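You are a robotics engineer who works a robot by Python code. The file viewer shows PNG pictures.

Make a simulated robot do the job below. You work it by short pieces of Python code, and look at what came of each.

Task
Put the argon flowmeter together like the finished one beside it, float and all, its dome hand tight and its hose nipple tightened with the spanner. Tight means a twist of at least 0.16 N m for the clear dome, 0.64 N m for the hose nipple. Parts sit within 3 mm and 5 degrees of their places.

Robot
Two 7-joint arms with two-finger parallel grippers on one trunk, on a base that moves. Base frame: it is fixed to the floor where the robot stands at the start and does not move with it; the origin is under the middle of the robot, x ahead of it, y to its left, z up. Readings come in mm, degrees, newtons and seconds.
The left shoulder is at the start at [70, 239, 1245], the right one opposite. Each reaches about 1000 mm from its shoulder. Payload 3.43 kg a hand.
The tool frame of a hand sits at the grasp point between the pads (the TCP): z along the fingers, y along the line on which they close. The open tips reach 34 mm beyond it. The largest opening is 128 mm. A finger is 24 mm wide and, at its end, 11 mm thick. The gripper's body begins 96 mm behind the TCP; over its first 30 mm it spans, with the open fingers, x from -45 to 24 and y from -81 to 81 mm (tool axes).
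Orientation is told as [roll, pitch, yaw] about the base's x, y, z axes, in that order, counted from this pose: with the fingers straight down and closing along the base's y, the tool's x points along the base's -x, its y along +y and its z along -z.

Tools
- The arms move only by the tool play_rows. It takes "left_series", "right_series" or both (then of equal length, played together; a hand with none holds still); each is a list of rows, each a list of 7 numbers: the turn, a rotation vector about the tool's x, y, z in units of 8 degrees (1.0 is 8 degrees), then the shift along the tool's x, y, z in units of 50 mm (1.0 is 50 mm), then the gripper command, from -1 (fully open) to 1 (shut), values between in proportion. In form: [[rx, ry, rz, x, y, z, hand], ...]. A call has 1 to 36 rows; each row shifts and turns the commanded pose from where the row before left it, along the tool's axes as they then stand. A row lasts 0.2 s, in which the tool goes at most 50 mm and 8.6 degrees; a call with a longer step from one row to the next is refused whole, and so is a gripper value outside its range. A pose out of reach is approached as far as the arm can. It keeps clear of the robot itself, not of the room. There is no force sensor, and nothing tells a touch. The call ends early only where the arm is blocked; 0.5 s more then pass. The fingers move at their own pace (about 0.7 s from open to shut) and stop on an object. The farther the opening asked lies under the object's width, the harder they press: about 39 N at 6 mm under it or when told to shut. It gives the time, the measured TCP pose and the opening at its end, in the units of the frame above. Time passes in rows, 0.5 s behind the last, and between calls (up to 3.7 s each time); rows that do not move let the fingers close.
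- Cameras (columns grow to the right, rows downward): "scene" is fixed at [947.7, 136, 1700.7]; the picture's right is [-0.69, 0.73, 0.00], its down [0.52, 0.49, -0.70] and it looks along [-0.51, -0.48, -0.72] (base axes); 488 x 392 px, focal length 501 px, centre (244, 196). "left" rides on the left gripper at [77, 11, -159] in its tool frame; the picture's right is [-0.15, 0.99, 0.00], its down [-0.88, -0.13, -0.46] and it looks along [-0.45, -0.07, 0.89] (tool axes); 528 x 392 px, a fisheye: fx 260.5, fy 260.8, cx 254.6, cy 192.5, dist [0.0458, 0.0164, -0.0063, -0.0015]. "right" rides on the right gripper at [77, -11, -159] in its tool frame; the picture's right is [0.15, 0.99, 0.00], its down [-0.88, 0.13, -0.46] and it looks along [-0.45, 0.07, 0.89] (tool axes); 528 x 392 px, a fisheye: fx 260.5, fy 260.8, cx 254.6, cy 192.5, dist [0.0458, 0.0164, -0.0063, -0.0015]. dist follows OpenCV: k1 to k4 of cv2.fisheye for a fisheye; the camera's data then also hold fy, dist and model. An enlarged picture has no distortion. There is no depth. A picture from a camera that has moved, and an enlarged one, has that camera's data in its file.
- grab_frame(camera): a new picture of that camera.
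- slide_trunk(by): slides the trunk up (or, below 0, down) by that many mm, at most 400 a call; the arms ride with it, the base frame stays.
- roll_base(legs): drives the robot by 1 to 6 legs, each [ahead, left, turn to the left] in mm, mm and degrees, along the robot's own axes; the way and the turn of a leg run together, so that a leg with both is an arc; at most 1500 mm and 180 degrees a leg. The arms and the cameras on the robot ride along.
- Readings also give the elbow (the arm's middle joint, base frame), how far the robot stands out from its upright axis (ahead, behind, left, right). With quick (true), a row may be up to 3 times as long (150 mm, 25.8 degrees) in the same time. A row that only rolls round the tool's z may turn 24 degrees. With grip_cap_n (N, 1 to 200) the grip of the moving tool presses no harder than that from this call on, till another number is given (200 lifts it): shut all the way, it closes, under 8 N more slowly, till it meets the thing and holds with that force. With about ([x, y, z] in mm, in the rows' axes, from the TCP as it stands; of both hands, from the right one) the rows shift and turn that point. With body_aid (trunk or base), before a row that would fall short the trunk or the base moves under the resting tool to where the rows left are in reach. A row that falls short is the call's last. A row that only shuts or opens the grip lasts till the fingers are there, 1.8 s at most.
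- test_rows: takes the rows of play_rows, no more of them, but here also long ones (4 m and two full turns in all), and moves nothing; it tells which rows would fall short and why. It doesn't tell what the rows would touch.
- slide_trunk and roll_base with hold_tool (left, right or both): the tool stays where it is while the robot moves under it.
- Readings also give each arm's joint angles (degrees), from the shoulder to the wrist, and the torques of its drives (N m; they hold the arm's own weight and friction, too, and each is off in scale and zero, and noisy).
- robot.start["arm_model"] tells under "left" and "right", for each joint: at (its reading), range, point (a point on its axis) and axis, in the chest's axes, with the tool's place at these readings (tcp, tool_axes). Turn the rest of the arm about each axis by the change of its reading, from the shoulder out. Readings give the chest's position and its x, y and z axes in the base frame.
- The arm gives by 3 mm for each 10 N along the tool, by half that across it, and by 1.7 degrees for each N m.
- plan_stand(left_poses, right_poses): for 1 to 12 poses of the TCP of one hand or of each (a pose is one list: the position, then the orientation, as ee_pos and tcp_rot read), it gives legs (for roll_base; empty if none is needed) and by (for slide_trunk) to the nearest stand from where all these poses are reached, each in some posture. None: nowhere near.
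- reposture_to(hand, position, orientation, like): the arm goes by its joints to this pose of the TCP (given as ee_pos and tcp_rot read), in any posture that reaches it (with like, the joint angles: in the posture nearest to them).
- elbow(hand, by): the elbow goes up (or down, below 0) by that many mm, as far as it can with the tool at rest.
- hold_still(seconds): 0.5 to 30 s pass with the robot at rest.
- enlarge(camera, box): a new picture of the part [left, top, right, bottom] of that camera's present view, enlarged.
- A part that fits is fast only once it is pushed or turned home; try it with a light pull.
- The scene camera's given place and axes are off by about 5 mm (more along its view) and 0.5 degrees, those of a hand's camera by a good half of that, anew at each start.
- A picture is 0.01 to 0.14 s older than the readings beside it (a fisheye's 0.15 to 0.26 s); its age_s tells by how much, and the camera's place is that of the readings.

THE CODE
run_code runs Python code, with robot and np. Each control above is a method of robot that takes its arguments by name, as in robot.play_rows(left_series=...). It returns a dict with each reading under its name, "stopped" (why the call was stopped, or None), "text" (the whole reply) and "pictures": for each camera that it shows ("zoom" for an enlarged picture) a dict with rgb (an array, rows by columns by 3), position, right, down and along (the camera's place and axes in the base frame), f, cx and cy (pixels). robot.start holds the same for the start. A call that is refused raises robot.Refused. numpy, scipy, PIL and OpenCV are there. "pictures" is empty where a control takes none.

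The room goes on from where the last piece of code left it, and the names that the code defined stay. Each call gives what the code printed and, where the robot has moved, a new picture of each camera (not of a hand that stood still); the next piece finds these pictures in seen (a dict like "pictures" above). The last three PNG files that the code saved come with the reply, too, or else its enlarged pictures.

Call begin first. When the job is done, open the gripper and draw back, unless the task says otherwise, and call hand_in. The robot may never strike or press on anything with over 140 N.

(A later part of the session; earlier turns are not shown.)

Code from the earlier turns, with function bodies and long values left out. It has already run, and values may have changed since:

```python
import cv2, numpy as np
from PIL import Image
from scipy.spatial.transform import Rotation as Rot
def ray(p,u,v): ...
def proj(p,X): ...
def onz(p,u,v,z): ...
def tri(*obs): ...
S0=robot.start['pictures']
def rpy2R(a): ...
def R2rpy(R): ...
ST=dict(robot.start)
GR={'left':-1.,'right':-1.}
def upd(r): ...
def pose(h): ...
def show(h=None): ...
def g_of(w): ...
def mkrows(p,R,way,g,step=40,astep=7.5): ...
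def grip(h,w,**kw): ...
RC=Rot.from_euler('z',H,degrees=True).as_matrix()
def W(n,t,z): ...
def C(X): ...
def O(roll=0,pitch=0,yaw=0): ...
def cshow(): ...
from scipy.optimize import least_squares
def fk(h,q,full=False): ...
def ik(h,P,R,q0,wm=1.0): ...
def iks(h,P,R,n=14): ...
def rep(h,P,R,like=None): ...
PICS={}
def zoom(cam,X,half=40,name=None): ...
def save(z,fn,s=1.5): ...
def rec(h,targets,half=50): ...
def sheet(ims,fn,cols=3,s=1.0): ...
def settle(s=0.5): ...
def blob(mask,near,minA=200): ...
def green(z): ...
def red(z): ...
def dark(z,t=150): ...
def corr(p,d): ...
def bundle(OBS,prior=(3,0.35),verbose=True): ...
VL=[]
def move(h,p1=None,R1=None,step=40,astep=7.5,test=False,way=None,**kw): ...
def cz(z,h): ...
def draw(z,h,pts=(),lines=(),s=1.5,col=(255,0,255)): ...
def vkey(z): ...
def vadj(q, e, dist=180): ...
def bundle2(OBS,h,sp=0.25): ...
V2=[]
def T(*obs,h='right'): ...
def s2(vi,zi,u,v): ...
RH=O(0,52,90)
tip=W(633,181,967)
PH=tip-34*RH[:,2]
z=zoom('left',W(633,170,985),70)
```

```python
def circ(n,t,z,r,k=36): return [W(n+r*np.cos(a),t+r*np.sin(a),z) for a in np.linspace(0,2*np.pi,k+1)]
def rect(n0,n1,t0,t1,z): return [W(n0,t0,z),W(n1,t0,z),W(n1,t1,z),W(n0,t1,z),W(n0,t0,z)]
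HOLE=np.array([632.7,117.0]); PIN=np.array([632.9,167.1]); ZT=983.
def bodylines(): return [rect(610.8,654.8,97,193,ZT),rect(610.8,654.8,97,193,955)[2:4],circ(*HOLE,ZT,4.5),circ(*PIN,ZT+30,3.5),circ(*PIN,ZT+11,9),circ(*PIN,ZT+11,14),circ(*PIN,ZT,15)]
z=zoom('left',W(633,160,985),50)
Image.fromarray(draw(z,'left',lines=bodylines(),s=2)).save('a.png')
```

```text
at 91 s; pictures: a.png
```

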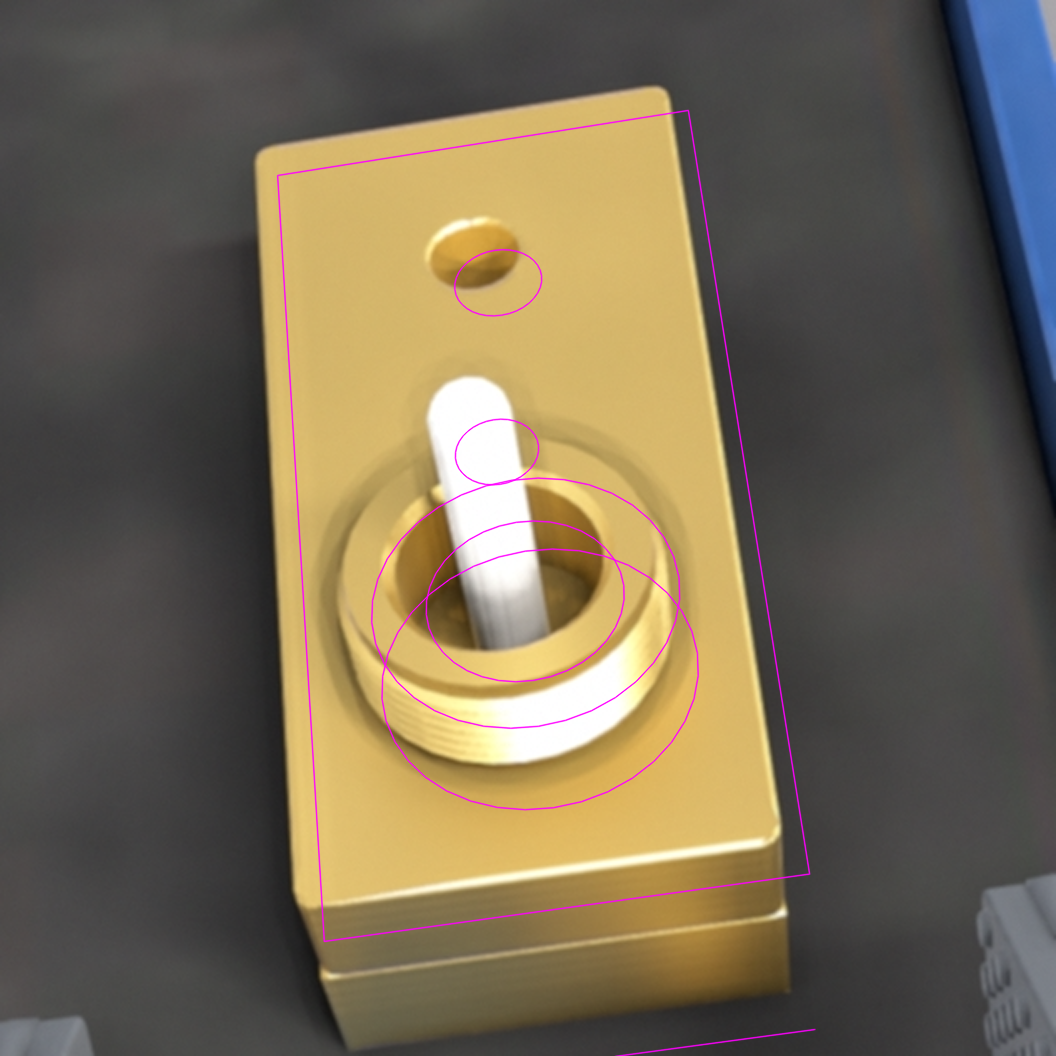

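```python
BM=dict(mm=(-22,-70,0),pm=(22,-70,0),mp=(-22,26,0),pp=(22,26,0),hole=(0,-50,0),pin=(0,0,30))
def fitbody(z,h,picks,x0=(632.9,167.1,983,0),tilt=False):
    q=cz(z,h)
    def pt(x,m):
        Rr=Rot.from_euler('xyz',[x[4],x[5],x[3]] if tilt else [0,0,x[3]],degrees=True).as_matrix()
        return W(*(x[:3]+Rr@np.array(m,float)))
    def f(x): return np.concatenate([proj(q,pt(x,BM[k] if isinstance(k,str) else k))-np.array(uv) for k,uv in picks.items()])
    s=least_squares(f,np.r_[x0,0,0] if tilt else np.array(x0,float))
    print('body',s.x,'res px',s.fun); return s.x
pk=dict(pm=(255,150),mm=(667,85),mp=(781,835),pp=(300,908),hole=(473,253),pin=(470,409))
pk={k:(u/2,v/2) for k,(u,v) in pk.items()}
b=fitbody(z,'left',pk); fitbody(z,'left',pk,tilt=True)
q=cz(z,'left')
for uv in [(349/2,1050/2),(790/2,992/2)]:
    o,d=ray(q,*uv); o,d=C(o),C(d); print(o+d*(b[1]+26-o[1])/d[1])
print(ST['robot x, y, heading'],ST['chest position'],ST['chest axes'])
```

```text
body [634.7  163.16 983.5    0.08] res px [ 0.37 -1.02 -1.38 -1.24  0.55  0.85 -0.06 -1.65  0.33  0.18  0.08  2.36]
body [634.63 164.   984.55   0.09   0.45   0.09] res px [ 0.3   0.05 -0.88 -0.58  1.35  0.61 -0.82 -1.4   0.47  0.68 -0.43  0.59]
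[657.2  189.16 956.52]
[612.67 189.16 956.14]
[131.6, -58.8, -23.7] [142.1, -61.0, 1244.3] [[0.9178, -0.3971, -0.0037], [0.3971, 0.9178, -0.0007], [0.0037, -0.0008, 1.0]]
at 91 s; pictures: none, as the robot has not moved
```

```python
GR['left']=g_of(58)
tip=W(634.7,177,970.5); PH=tip-34*RH[:,2]
move('left',PH-15*RH[:,2],RH,step=15); move('left',PH,RH,step=8); settle(); cshow()
z=zoom('left',W(634,160,985),75); save(z,'a.png',2)
```

```text
left [634.15 201.96 990.8 ] [ 0.1 51.5 90. ] w 57.5 q [76.7, 68.8, -90.9, 119.7, -57.9, 44.9, -59.6] el [ 399.62  627.85 1197.8 ]
right [ 789.93 -239.37 1131.4 ] [-0.1  0.   0.2] w 127.8 q [117.5, 37.4, -113.5, 92.9, -68.9, 83.3, -130.4] el [ 545.99 -477.1  1398.9 ]
at 94 s; pictures: scene, left, a.png
```

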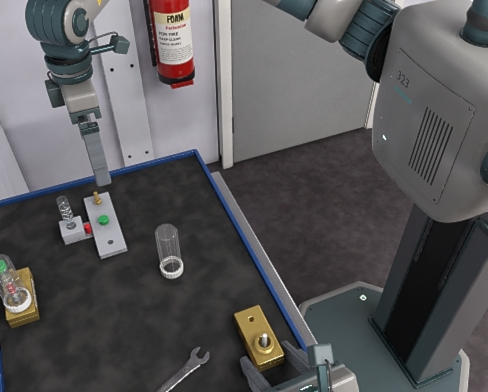

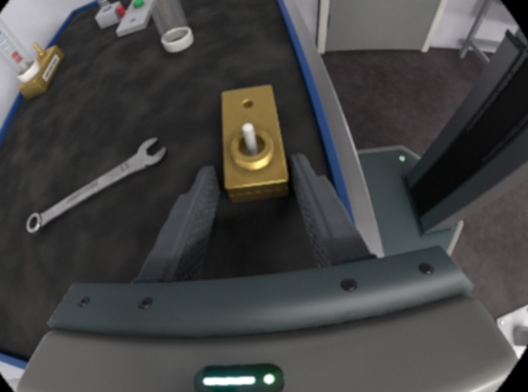

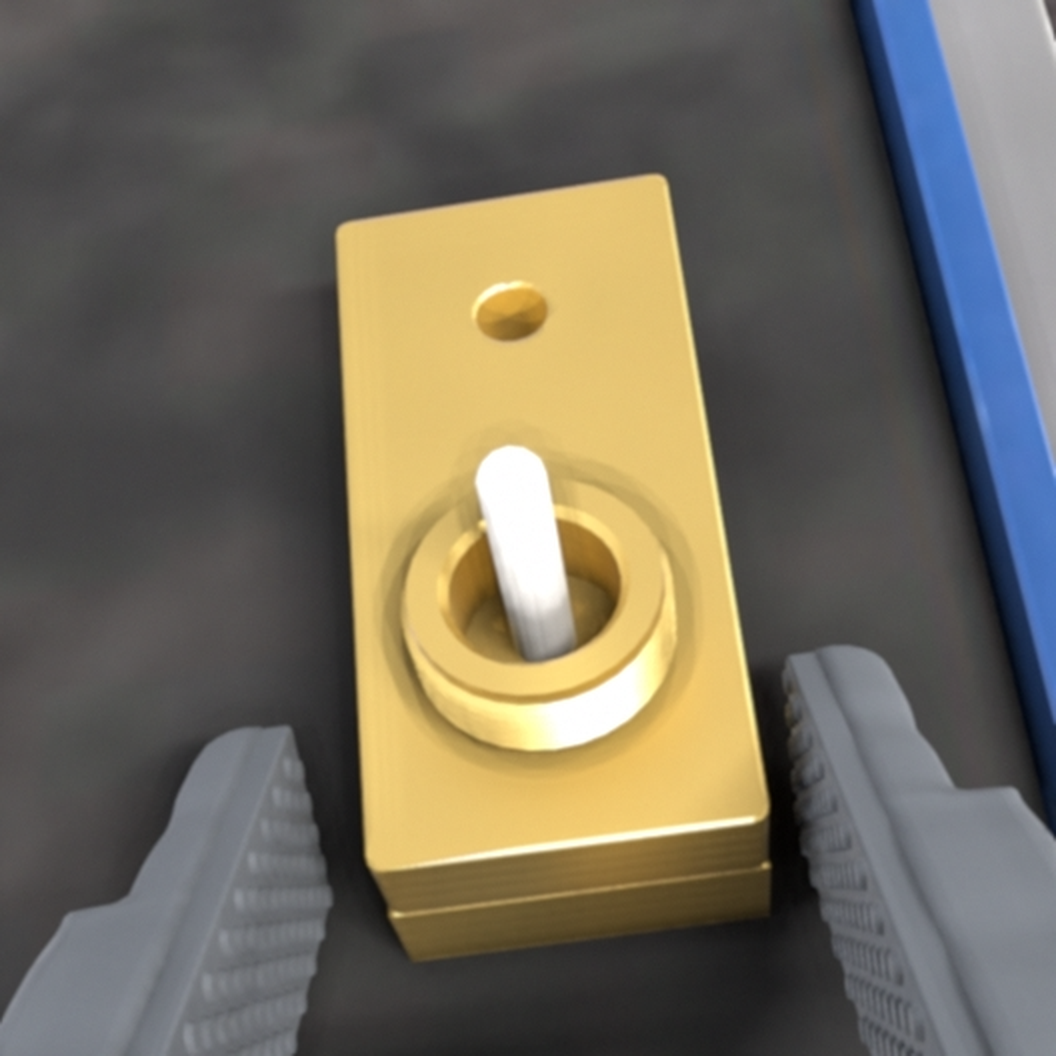

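```python
pk=dict(pm=(336,226),mm=(666,173),mp=(771,815),pp=(369,871),hole=(511,311),pin=(511,476))
bL=fitbody(z,'left',{k:(u/2,v/2) for k,(u,v) in pk.items()}); PICS['Lref']=z
NIP=np.array([807.4,-255.0])
GR['right']=g_of(30)
move('right',W(*NIP,1045),O(0,0,0)); settle(); cshow()
z=zoom('right',W(*NIP,985),40); PICS['n1']=z
Image.fromarray(draw(z,'right',lines=[circ(*NIP,997.7,3.3),circ(*NIP,976,7.5),circ(*NIP,968,7.5)],s=2)).save('a.png')
```

```text
body [632.87 164.61 983.91  -0.01] res px [ 0.27 -1.2  -1.07 -0.78 -0.41  0.66  0.52 -0.58  0.23  0.65  0.33  0.89]
left [634.15 201.96 990.8 ] [ 0.1 51.5 90. ] w 57.5 q [76.5, 68.7, -91.0, 119.6, -57.9, 44.8, -59.8] el [ 396.38  626.01 1200.5 ]
right [ 806.6  -256.23 1044.  ] [ 0.1  0.  -0.4] w 30.1 q [110.1, 38.1, -116.2, 91.7, -74.5, 76.4, -131.5] el [ 558.02 -482.25 1356.4 ]
at 96 s; pictures: scene, right, a.png
```

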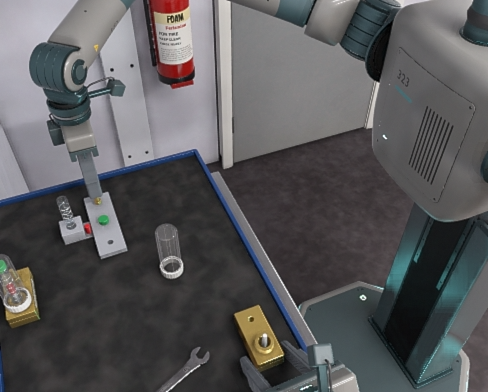

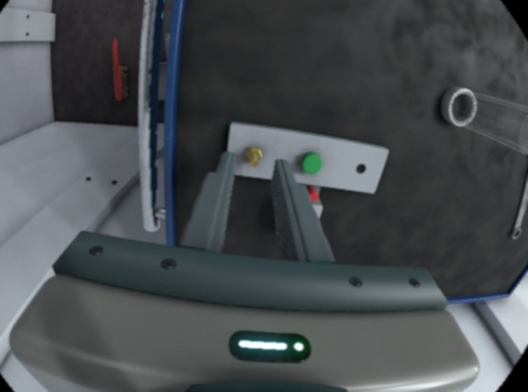

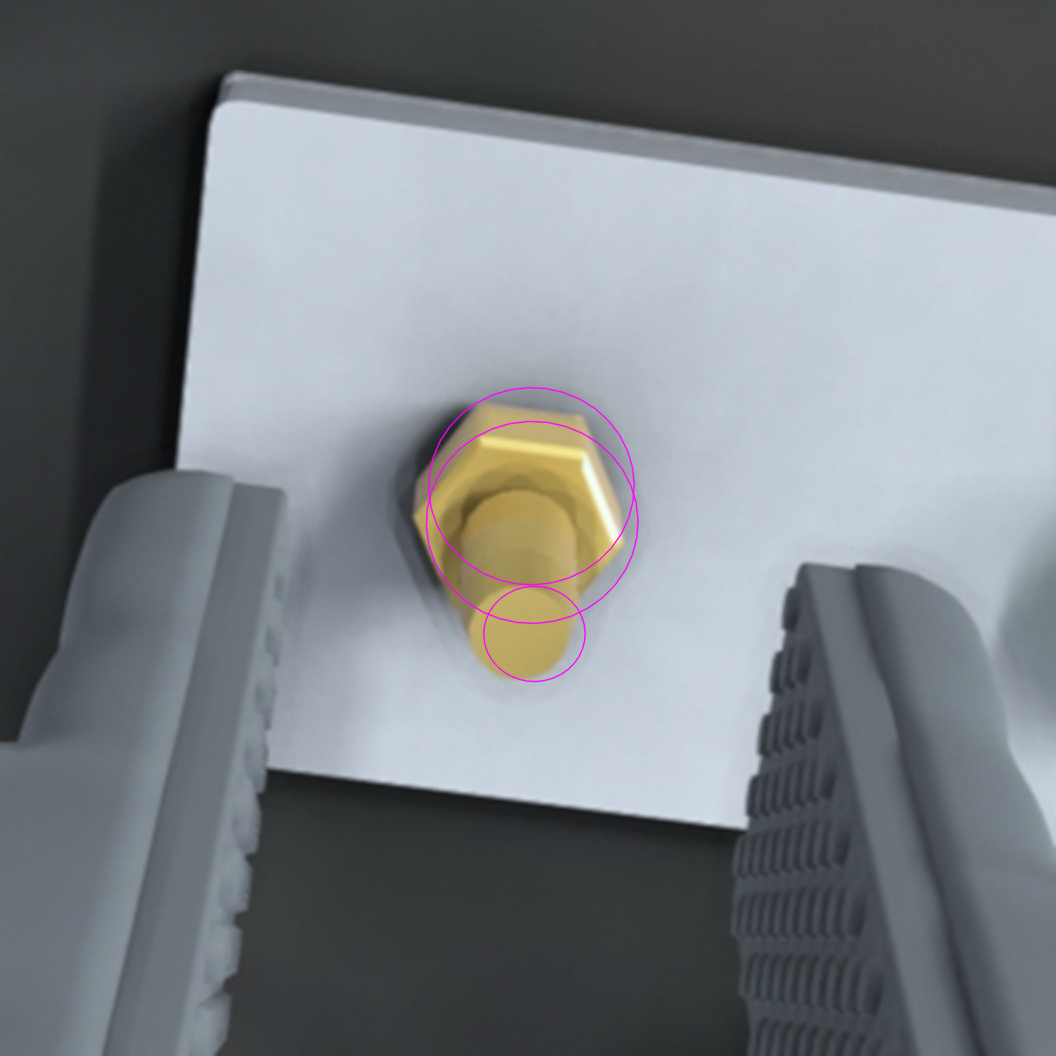

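```python
def OZ(z,h,u,v,zz,s=2): return C(onz(cz(z,h),(u+0.5)/s-0.5,(v+0.5)/s-0.5,zz))
P=np.array([OZ(z,'right',u,v,977) for u,v in [(414,517),(481,442),(584,454),(624,545)]]); print(P)
c=(P[0]+P[3])/2; print(c,np.linalg.norm(P[0]-P[3]),[np.degrees(np.arctan2(*(p-c)[1::-1])) for p in P])
print(OZ(z,'right',519,633,997.7),OZ(z,'right',482,403,968),OZ(z,'right',583,416,968))
NIP=np.array([807.2,-256.0])
move('right',W(*NIP,1045),O(0,0,30)); 
move('right',W(*NIP,1015),O(0,0,30),step=15); settle(); cshow()
z=zoom('right',W(*NIP,980),40); PICS['n2']=z
Image.fromarray(draw(z,'right',lines=[circ(*NIP,997.7,3.3),circ(*NIP,977,7.5),circ(*NIP,968,7.5)],s=2)).save('a.png')
```

```text
[[ 807.73 -263.33  977.  ]
 [ 801.66 -259.39  977.  ]
 [ 801.53 -252.15  977.  ]
 [ 807.75 -248.36  977.  ]]
[ 807.74 -255.85  977.  ] 14.972713847720401 [np.float64(-90.0909730553131), np.float64(-149.82105537705797), np.float64(149.18925435987865), np.float64(89.90902694468603)]
[ 807.48 -255.97  997.7 ] [ 801.62 -259.38  968.  ] [ 801.58 -252.02  968.  ]
left [634.15 201.96 990.8 ] [ 0.1 51.5 90. ] w 57.5 q [76.8, 68.8, -90.8, 119.8, -57.8, 45.0, -59.4] el [ 400.07  626.3  1197.  ]
right [ 806.9  -254.91 1015.2 ] [-0.   0.1 29.9] w 30.1 q [106.5, 38.3, -114.4, 91.7, -77.3, 76.0, -160.9] el [ 560.44 -479.02 1326.5 ]
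at 99 s; pictures: scene, right, a.png
```

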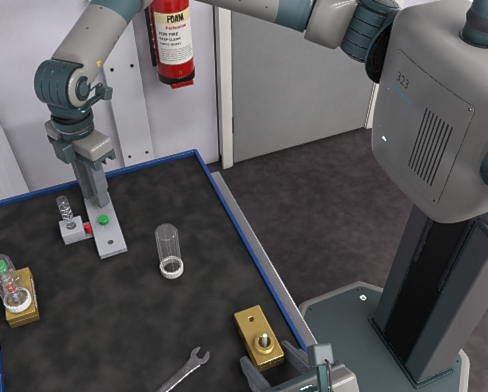

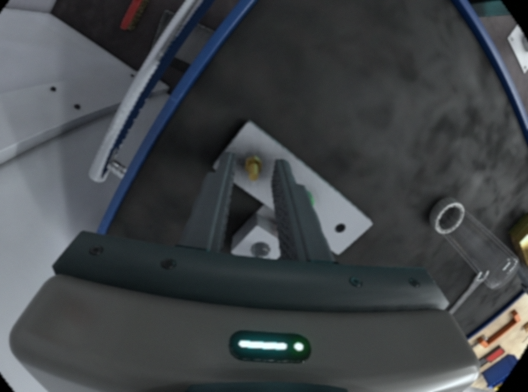

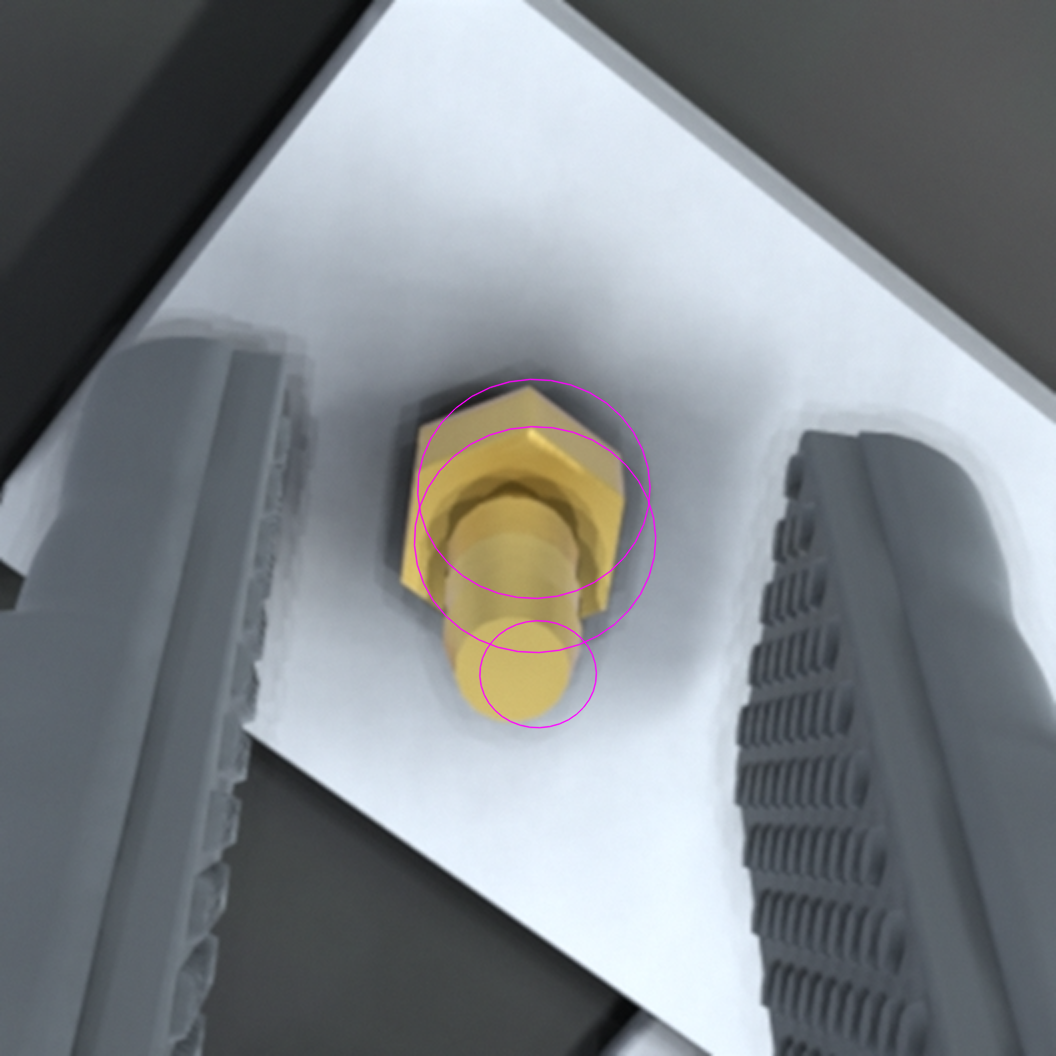

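```python
def rel(h,d=(0,0,0),yaw=0,step=10,astep=7.5,**kw):
    # d in cart axes (mm), yaw about the vertical (deg)
    p,R=pose(h)
    rows=mkrows(p,R,[(p+W(*d),Rot.from_euler('z',yaw,degrees=True).as_matrix()@R)],GR[h],step,astep)
    for i in range(0,len(rows),36):
        r=upd(robot.play_rows(**{h+'_series':rows[i:i+36]},**kw))
        if 'out of reach' in r['text'] or r.get('stopped'): print('!!',r['text'][-500:]); break
    return r
p,R=pose('right')
a=OZ(z,'right',513,669,997.7); b=(OZ(z,'right',400,580,977)+OZ(z,'right',626,495,977))/2
print(a-C(p),b-C(p))
d=(a+b)/2-C(p)
rel('right',(d[0],d[1],1004.5-p[2]),step=5); settle(); cshow()
z=zoom('right',W(*NIP,980),40); PICS['n3']=z
p,R=pose('right'); c=C(p)
Image.fromarray(draw(z,'right',lines=[circ(*c[:2],997.7,3.3),circ(*c[:2],977,7.5),circ(*c[:2],968,7.5)],s=2)).save('a.png')
```

```text
[  0.91  -2.39 -17.5 ] [  0.99  -2.31 -38.2 ]
left [634.15 201.96 990.8 ] [ 0.1 51.5 90. ] w 57.5 q [76.8, 68.8, -90.8, 119.8, -57.8, 45.0, -59.4] el [ 400.07  626.3  1197.  ]
right [ 808.59 -256.79 1003.8 ] [-0.   0.1 29.9] w 30.1 q [105.5, 38.4, -114.6, 91.4, -77.9, 75.3, -161.0] el [ 565.05 -483.89 1321.6 ]
at 100 s; pictures: scene, right, a.png
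```

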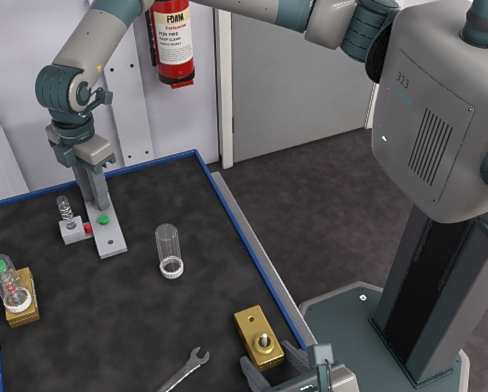

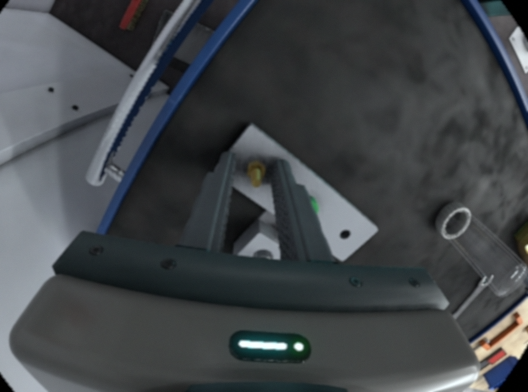

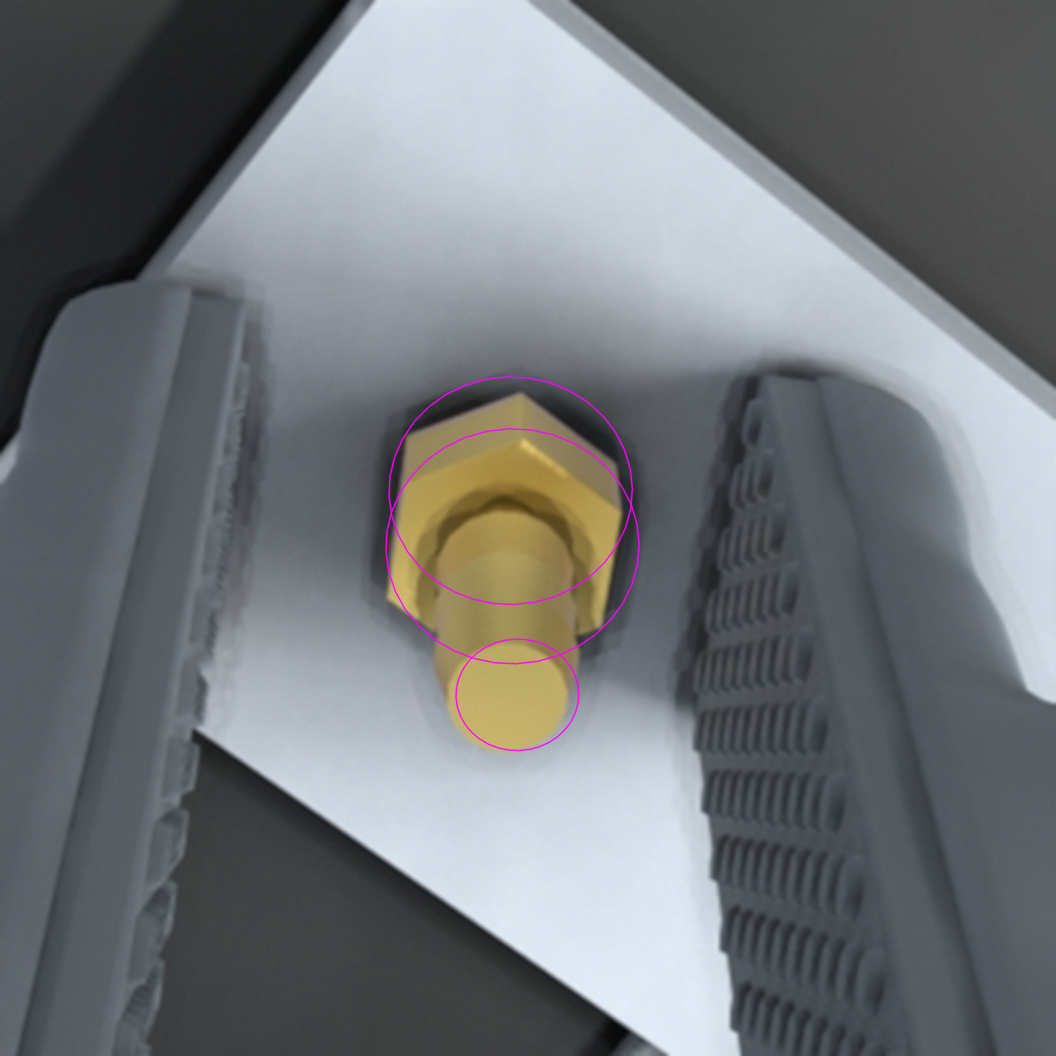

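```python
rel('right',(0.2,-0.4,0))
grip('right',0,grip_cap_n=25); settle(); cshow()
z0=zoom('right',W(*NIP,980),40)
rel('right',(0,0,25),step=5); settle(); cshow()
p,R=pose('right')
z=zoom('right',p+28*R[:,2],40); PICS['n4']=z
sheet([z0,z],'a.png',2,1.3)
```

```text
right width 11.9
left [634.15 201.96 990.8 ] [ 0.1 51.5 90. ] w 57.5 q [76.8, 68.8, -90.8, 119.8, -57.8, 45.0, -59.4] el [ 400.07  626.3  1197.  ]
right [ 808.36 -256.78 1003.4 ] [-0.2 -0.  30.1] w 11.9 q [105.5, 38.6, -114.5, 91.7, -78.3, 75.0, -161.2] el [ 564.25 -483.8  1323.4 ]
left [634.19 201.87 990.8 ] [ 0.1 51.5 90. ] w 57.5 q [76.7, 68.8, -90.9, 119.7, -57.9, 44.9, -59.6] el [ 399.91  627.43 1198.6 ]
right [ 809.47 -258.59 1029.4 ] [-0.1 -0.1 30.3] w 11.9 q [107.8, 38.6, -114.5, 91.5, -76.4, 76.6, -161.9] el [ 562.69 -484.48 1337.2 ]
at 105 s; pictures: scene, right, a.png
```

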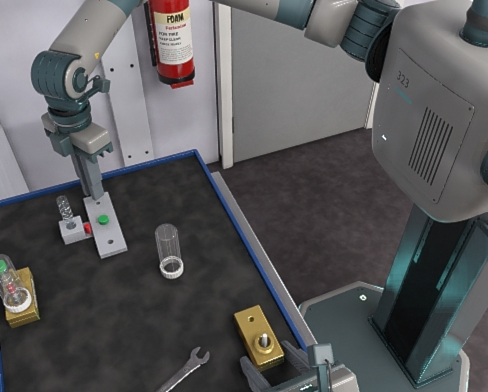

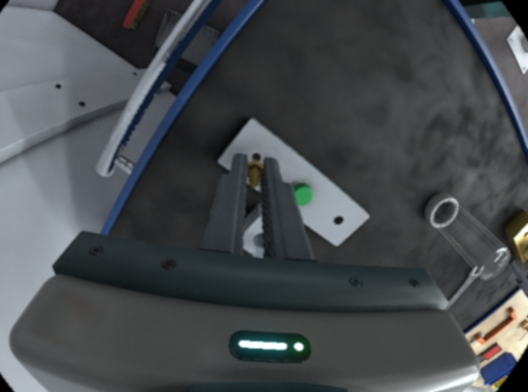

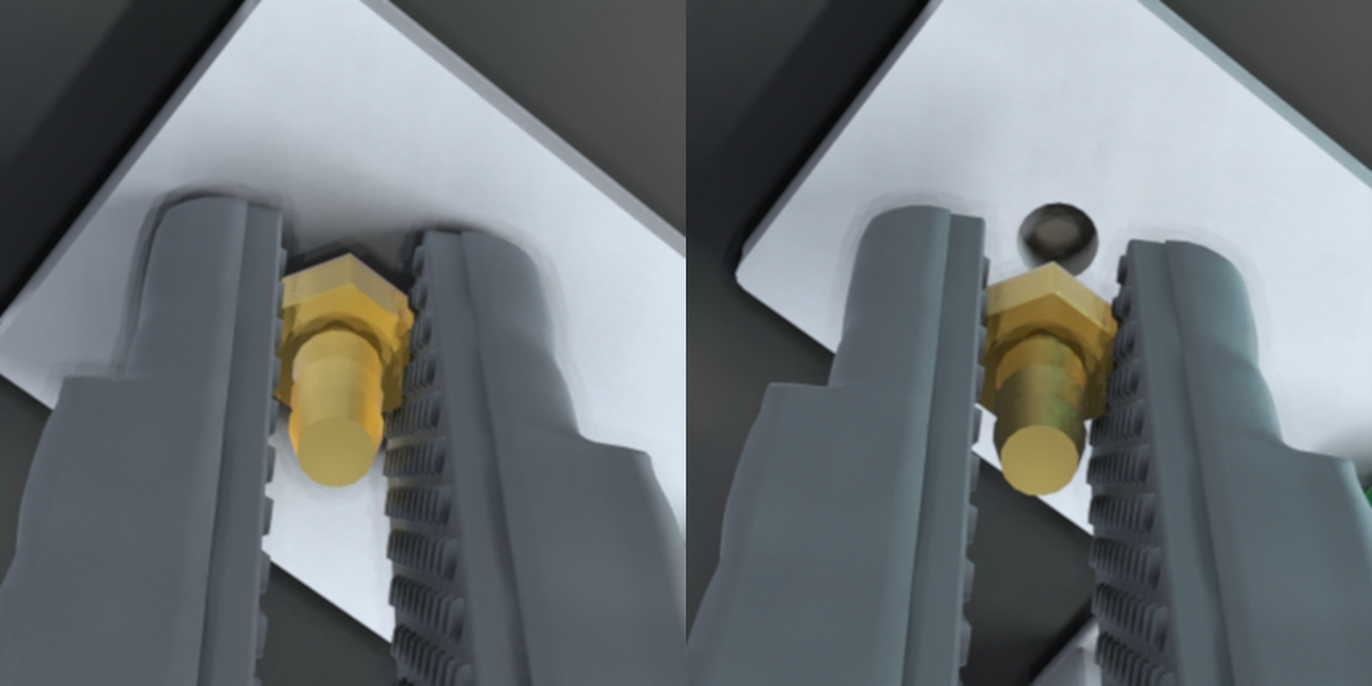

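```python
move('right',way=[(W(807,-256,1160),O(0,0,30)),(W(632.7,117,1160),O(0,0,30)),(W(632.7,117,1050),O(0,0,30))]); settle(); cshow()
zl=zoom('left',W(633,120,1000),45); zr=zoom('right',W(633,125,990),50)
sheet([zl,draw(zr,'right',lines=bodylines(),s=1)],'a.png',2,1.5)
```

```text
left [634.21 202.32 990.1 ] [ 0.1 51.6 90.1] w 57.5 q [76.7, 68.6, -91.0, 119.7, -58.1, 44.8, -59.5] el [ 400.93  628.09 1197.6 ]
right [ 632.11  117.29 1049.6 ] [ 0.3  0.1 29.6] w 11.9 q [113.8, -0.8, -109.5, 100.9, -68.6, 67.3, -116.4] el [ 618.85 -204.33 1405.8 ]
at 109 s; pictures: scene, right, a.png
```

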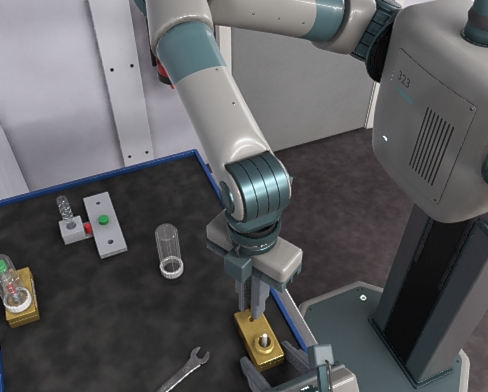

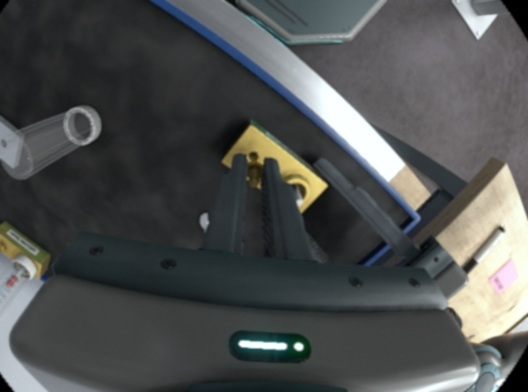

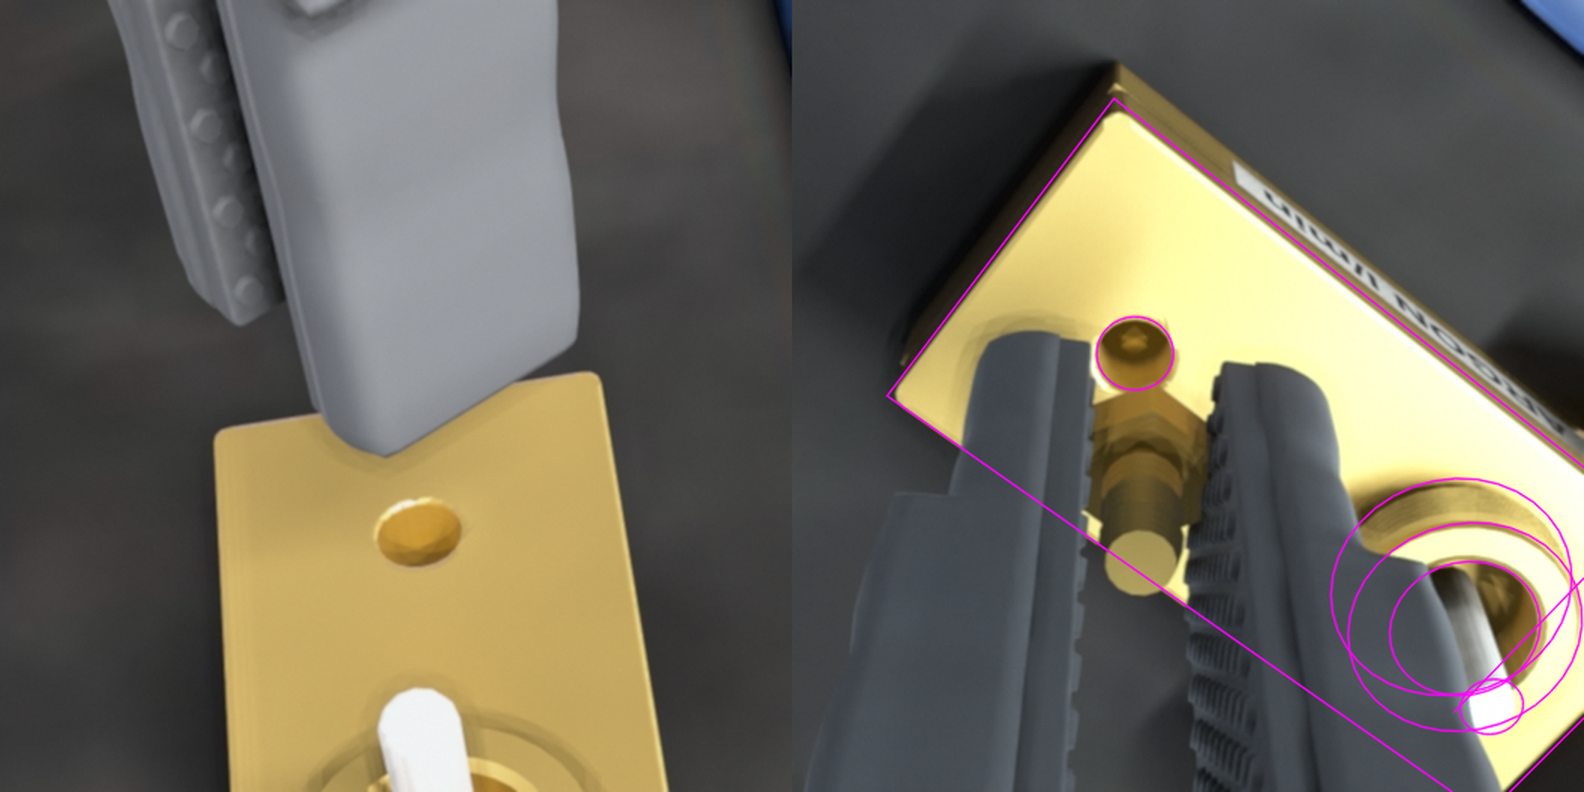

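```python
move('right',W(632.7,117,1040),O(0,0,80)); settle(); cshow()
zl=zoom('left',W(633,117,995),35); zr=zoom('right',W(633,117,990),45)
sheet([zl,draw(zr,'right',lines=bodylines(),s=1)],'a.png',2,1.5)
```

```text
left [634.16 202.18 990.1 ] [ 0.1 51.6 90.1] w 57.5 q [76.6, 68.6, -91.0, 119.7, -58.1, 44.7, -59.5] el [ 401.45  626.89 1202.  ]
right [ 631.81  119.23 1040.8 ] [-0.4  0.4 80.3] w 11.9 q [108.2, 0.0, -104.8, 100.9, -74.7, 73.1, -163.9] el [ 630.68 -204.99 1369.5 ]
at 112 s; pictures: scene, right, a.png
```

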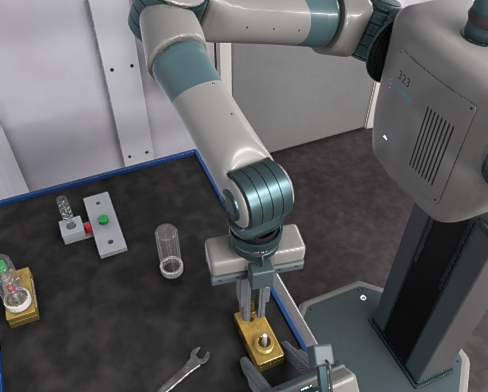

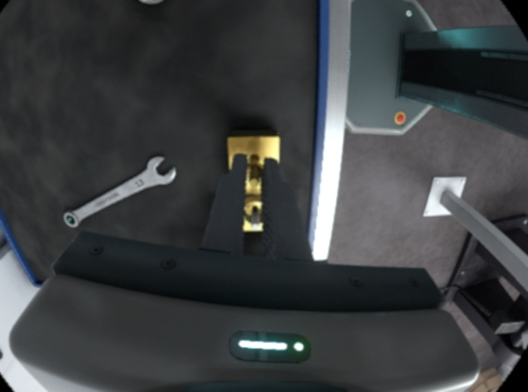

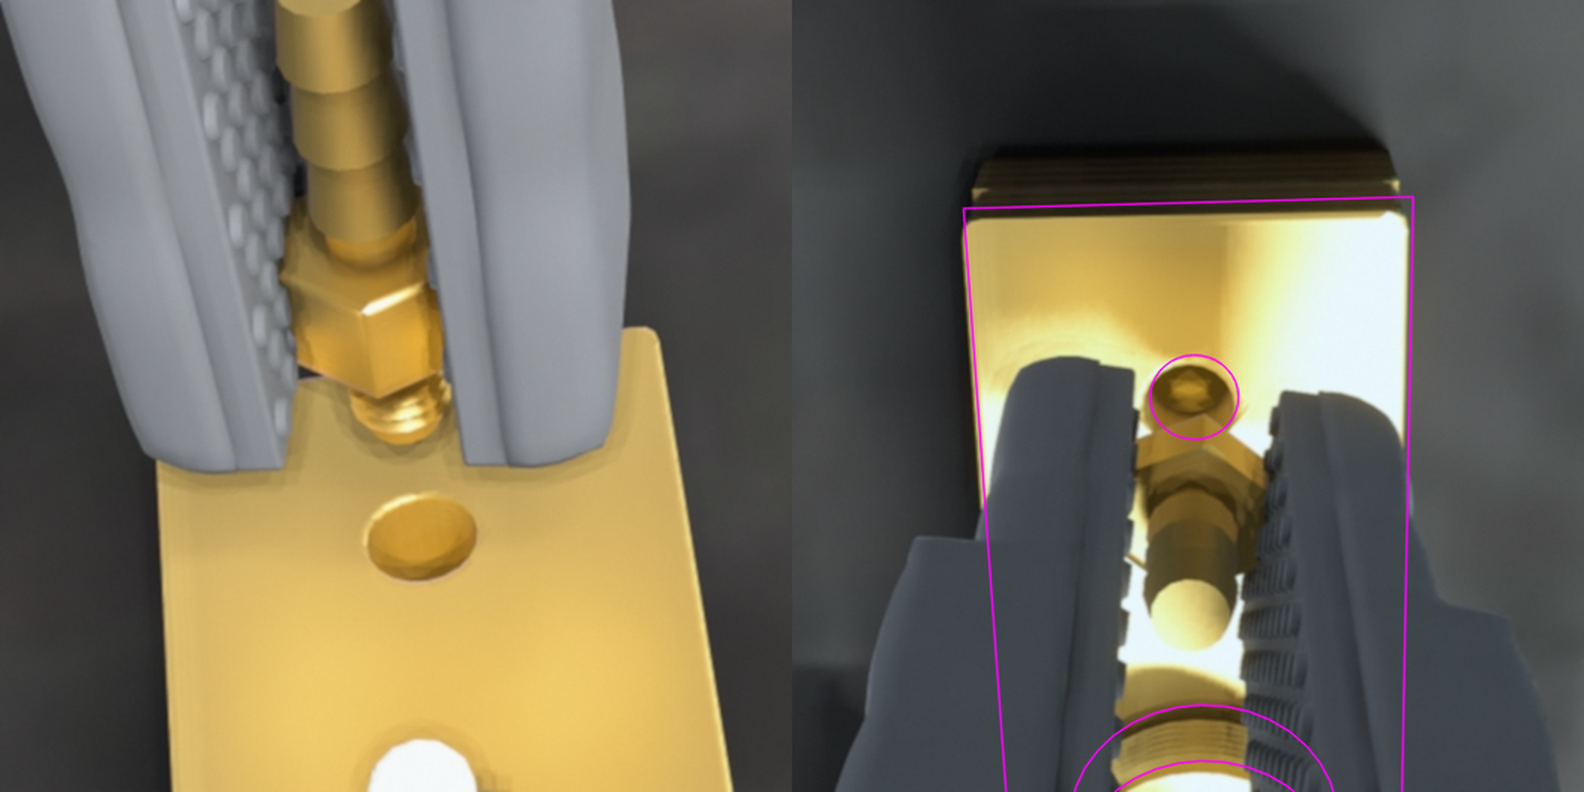

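```python
def bodycam(z,h,picks,s=1.5,off=(0,0)):
    # camera expressed so that the body sits at its nominal place (pin at PIN, top at ZT)
    q=cz(z,h); pk={k:((u-off[0]+0.5)/s-0.5,(v-off[1]+0.5)/s-0.5) for k,(u,v) in picks.items()}
    def f(x):
        qq=dict(q); qq['position']=q['position']+x
        r=[(proj(qq,W(*(np.array([*PIN,ZT])+np.array(BM[k] if isinstance(k,str) else k))))-np.array(uv))/q['f']*220/0.15 for k,uv in pk.items()]
        return np.r_[np.concatenate(r),x/1.5]
    so=least_squares(f,np.zeros(3)); q=dict(q); q['position']=q['position']+so.x
    print(h,'shift',C(so.x),'res mm',so.fun[:-3]*0.15); return q
def px(u,v,s=1.5,off=(0,0)): return ((u-off[0]+0.5)/s-0.5,(v-off[1]+0.5)/s-0.5)
PIN=np.array([632.8,167.0]); HOLE=PIN+[0,-50]
BM.update(mm=(-21.8,-69.8,0),pm=(21.8,-69.8,0),mp=(-21.8,25.8,0),pp=(21.8,25.8,0))
ql=bodycam(zl,'left',dict(hole=(421,537),mm=(657,326)))
qr=bodycam(zr,'right',dict(hole=(1191,409),pm=(966,220),mm=(1408,213)),off=(792,0))
def hexpt(x,ang,dz,r=7.4): return W(x[0]+r*np.cos(np.radians(ang+x[3])),x[1]+r*np.sin(np.radians(ang+x[3])),x[2]+dz)
def f(x):
    return np.concatenate([proj(ql,hexpt(x,0,0))-px(365,311),proj(ql,hexpt(x,0,-x[4]))-px(378,398),proj(ql,hexpt(x,-60,0))-px(279,272),
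      proj(qr,hexpt(x,180,0))-px(1201,453,off=(792,0)),proj(qr,hexpt(x,180,-x[4]))-px(1201,415,off=(792,0)),proj(qr,hexpt(x,0,x[5],0))-px(1190,614,off=(792,0))])
so=least_squares(f,[632,117,1014,80,8,21]); print(so.x,so.fun,'rel hole',so.x[:2]-HOLE)
x=so.x
L=[[hexpt(x,a,dz) for a in range(0,361,60)] for dz in (0,-x[4])]+[circ(*x[:2],x[2]-x[4]-8,3.3),circ(*HOLE,ZT,4.5)]
Image.fromarray(draw(ql,None,lines=L,s=2)).save('a.png')
```

```text
left shift [ 0.06  1.28 -1.92] res mm [ 0.17  0.14 -0.18 -0.13]
right shift [-0.16 -1.35  0.46] res mm [ 0.07 -0.07 -0.09  0.24  0.03 -0.19]
[ 632.66  117.4  1013.97   83.05    8.37   18.8 ] [-1.89 -2.44  1.33  0.43 -1.73  2.46  0.29 -2.15  0.03  1.95  2.44 -0.01] rel hole [-0.14  0.4 ]
at 112 s; pictures: a.png
```

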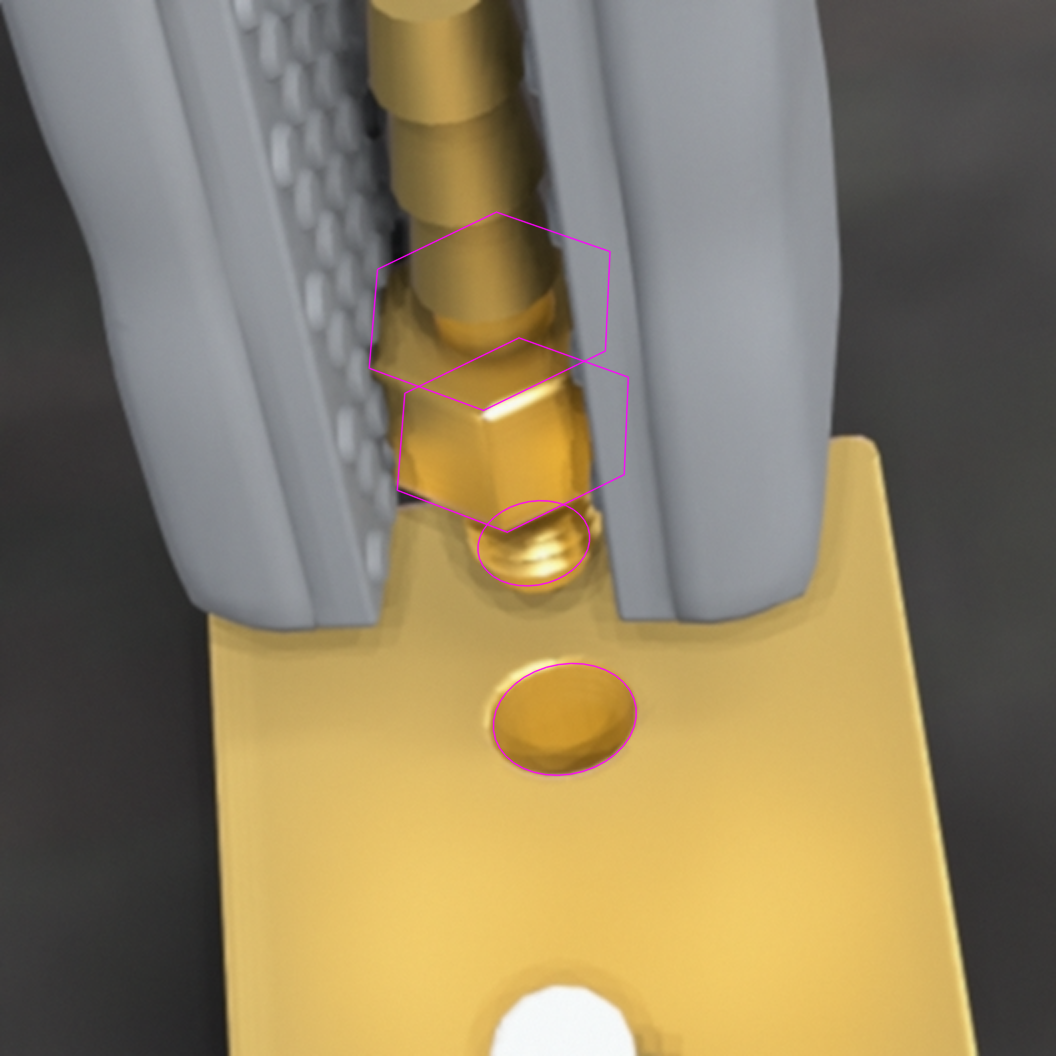

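```python
def tq(h='right',n=3):
    a=[]
    for i in range(n):
        r=upd(robot.hold_still(seconds=0.5)); a.append(r[h+'_joint torques'])
    return np.mean(a,0)
def jac(h):
    q=np.array(ST[h+'_joint angles'],float); p,R=fk(h,q); J=np.zeros((6,7))
    for i in range(7):
        dq=q.copy(); dq[i]+=0.01; p2,R2=fk(h,dq)
        J[:3,i]=RC.T@(p2-p)/1000/np.radians(0.01); J[3:,i]=RC.T@Rot.from_matrix(R2@R.T).as_rotvec()/np.radians(0.01)
    return J
def st(h='right',n=2):
    t=tq(h,n); p,R=pose(h); print(C(p),R2rpy(RC.T@R),'w',ST[h+'_grip_width'],'J7',ST[h+'_joint angles'][6],'tq',t); return t
t0=st()
rel('right',(0.1,-0.3,-13),step=4); st()
zl=zoom('left',W(633,117,990),35); zr=zoom('right',W(633,117,990),45)
sheet([zl,zr],'a.png',2,1.5); print(jac('right'))
```

```text
[ 631.9   119.27 1040.8 ] [-0.4  0.3 80.2] w 11.9 J7 -163.9 tq [26.7   3.01  9.52 -2.62  0.07  0.    0.07]
[ 631.25  117.24 1027.3 ] [-0.4  0.3 80.3] w 11.9 J7 -163.6 tq [26.48  2.42  9.34 -2.25  0.05 -0.04  0.05]
[[ 0.21  0.34 -0.11 -0.39 -0.22  0.03  0.  ]
 [ 0.   -0.32  0.33 -0.1  -0.03 -0.23  0.  ]
 [ 0.41  0.11  0.34 -0.09 -0.    0.   -0.  ]
 [ 0.    0.31  0.95 -0.29 -0.11 -0.99  0.01]
 [-1.   -0.    0.01  0.28  0.94 -0.12 -0.01]
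 [ 0.   -0.95  0.31  0.91 -0.32 -0.01 -1.  ]]
at 115 s; pictures: scene, right, a.png
```

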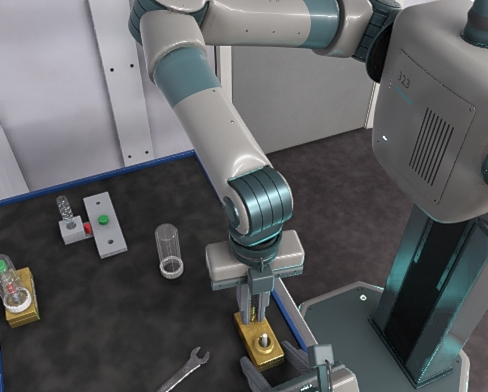

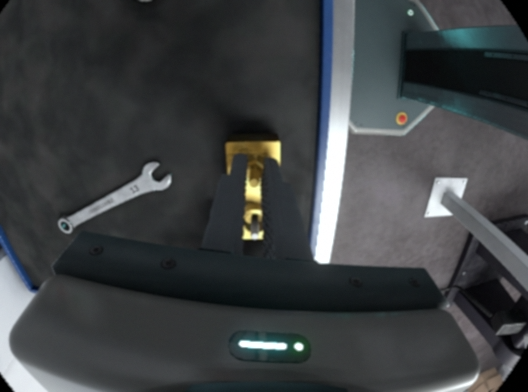

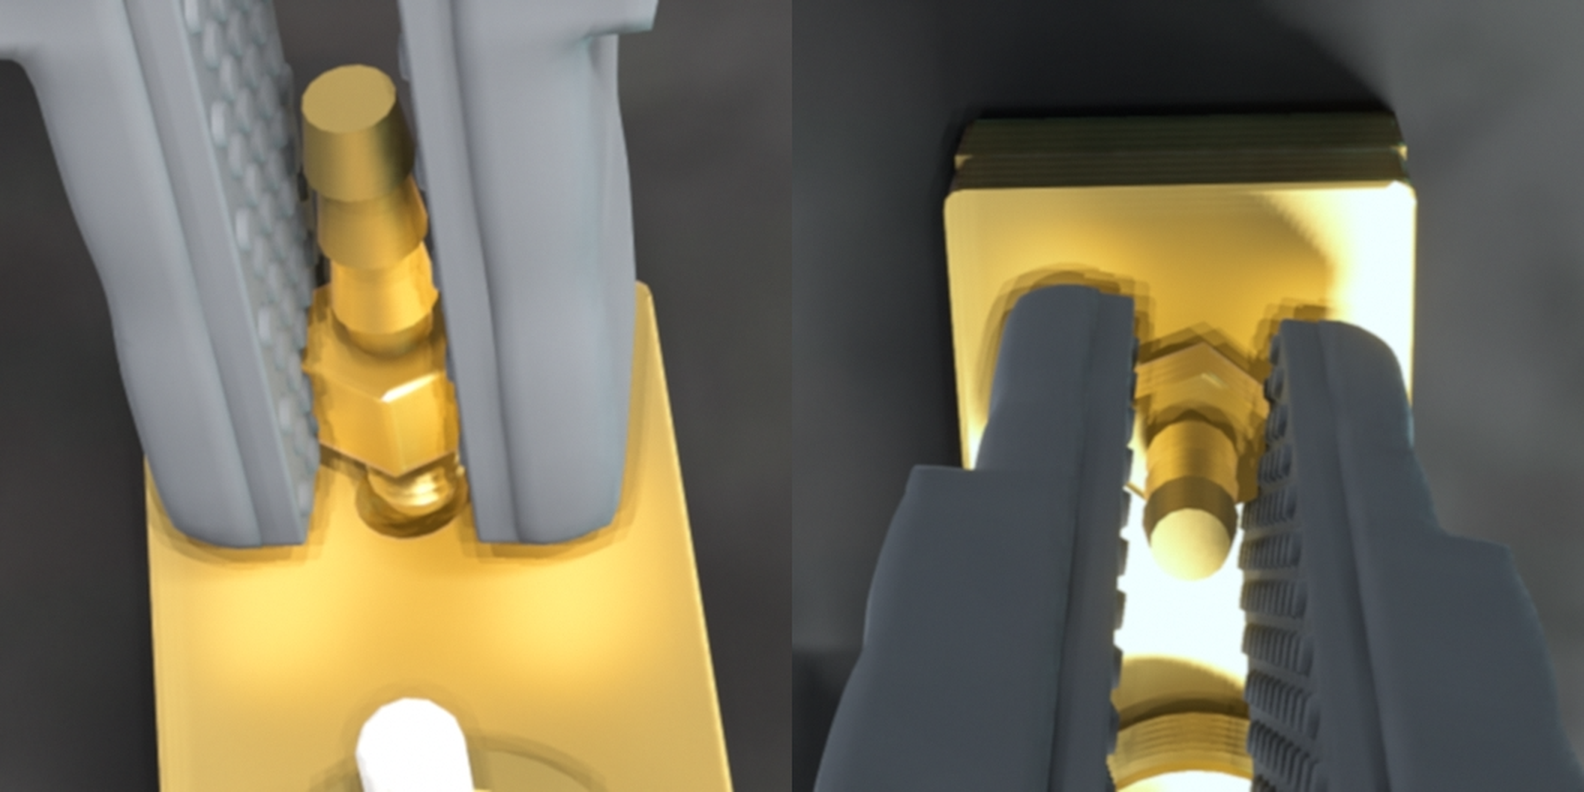

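```python
ql=bodycam(zl,'left',dict(hole=(411,495),mm=(650,281)))
qr=bodycam(zr,'right',dict(pm=(945,189),mm=(1416,181)),off=(792,0))
X,e=tri((ql,*px(348,99)),(qr,*px(1190,544,off=(792,0)))); print(C(X),e,C(X)[:2]-HOLE)
def f(x):
    return np.concatenate([proj(ql,hexpt(x,0,0))-px(386,397),proj(ql,hexpt(x,0,-8.3))-px(398,477),proj(ql,hexpt(x,-60,0))-px(303,367),
      proj(qr,hexpt(x,180,0))-px(1201,380,off=(792,0)),proj(qr,hexpt(x,180,-8.3))-px(1201,343,off=(792,0))])
so=least_squares(f,[632,117,1004,80]); print(so.x,so.fun,'rel hole',so.x[:2]-HOLE)
```

```text
left shift [ 0.15  0.97 -1.97] res mm [ 0.18  0.12 -0.19 -0.11]
right shift [-1.04  0.26  0.47] res mm [-0.01  0.16  0.02 -0.15]
[ 632.27  116.57 1020.41] [0.07, 0.07] [-0.53 -0.43]
[ 632.18  116.83 1000.86   82.7 ] [-0.98  0.23  1.36  0.85  0.07 -1.12 -0.14 -1.69 -0.34  1.74] rel hole [-0.62 -0.17]
at 115 s; pictures: none, as the robot has not moved
```

```python
rel('right',(0.6,0.3,0)); st()
ims=[]
for i in range(3):
    rel('right',(0,0,-2)); st(); ims.append(zoom('left',W(633,117,990),35))
sheet(ims,'a.png',3,1)
```

```text
[ 633.41  118.07 1027.3 ] [-0.4  0.3 80.3] w 11.9 J7 -163.8 tq [27.    2.83  9.5  -2.46  0.02 -0.02  0.04]
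[ 632.88  117.51 1025.5 ] [-0.4  0.3 80.3] w 11.9 J7 -163.7 tq [26.94  3.    9.31 -2.34  0.04 -0.02  0.04]
[ 633.91  119.16 1023.4 ] [-0.4  0.4 80.3] w 11.9 J7 -163.8 tq [26.92  2.69  9.7  -2.69 -0.14 -0.21  0.08]
[ 633.91  119.16 1023.4 ] [-0.5  0.6 80.3] w 11.9 J7 -163.9 tq [25.09  2.65  8.02 -2.83 -0.45 -0.33  0.04]
at 121 s; pictures: scene, right, a.png
```

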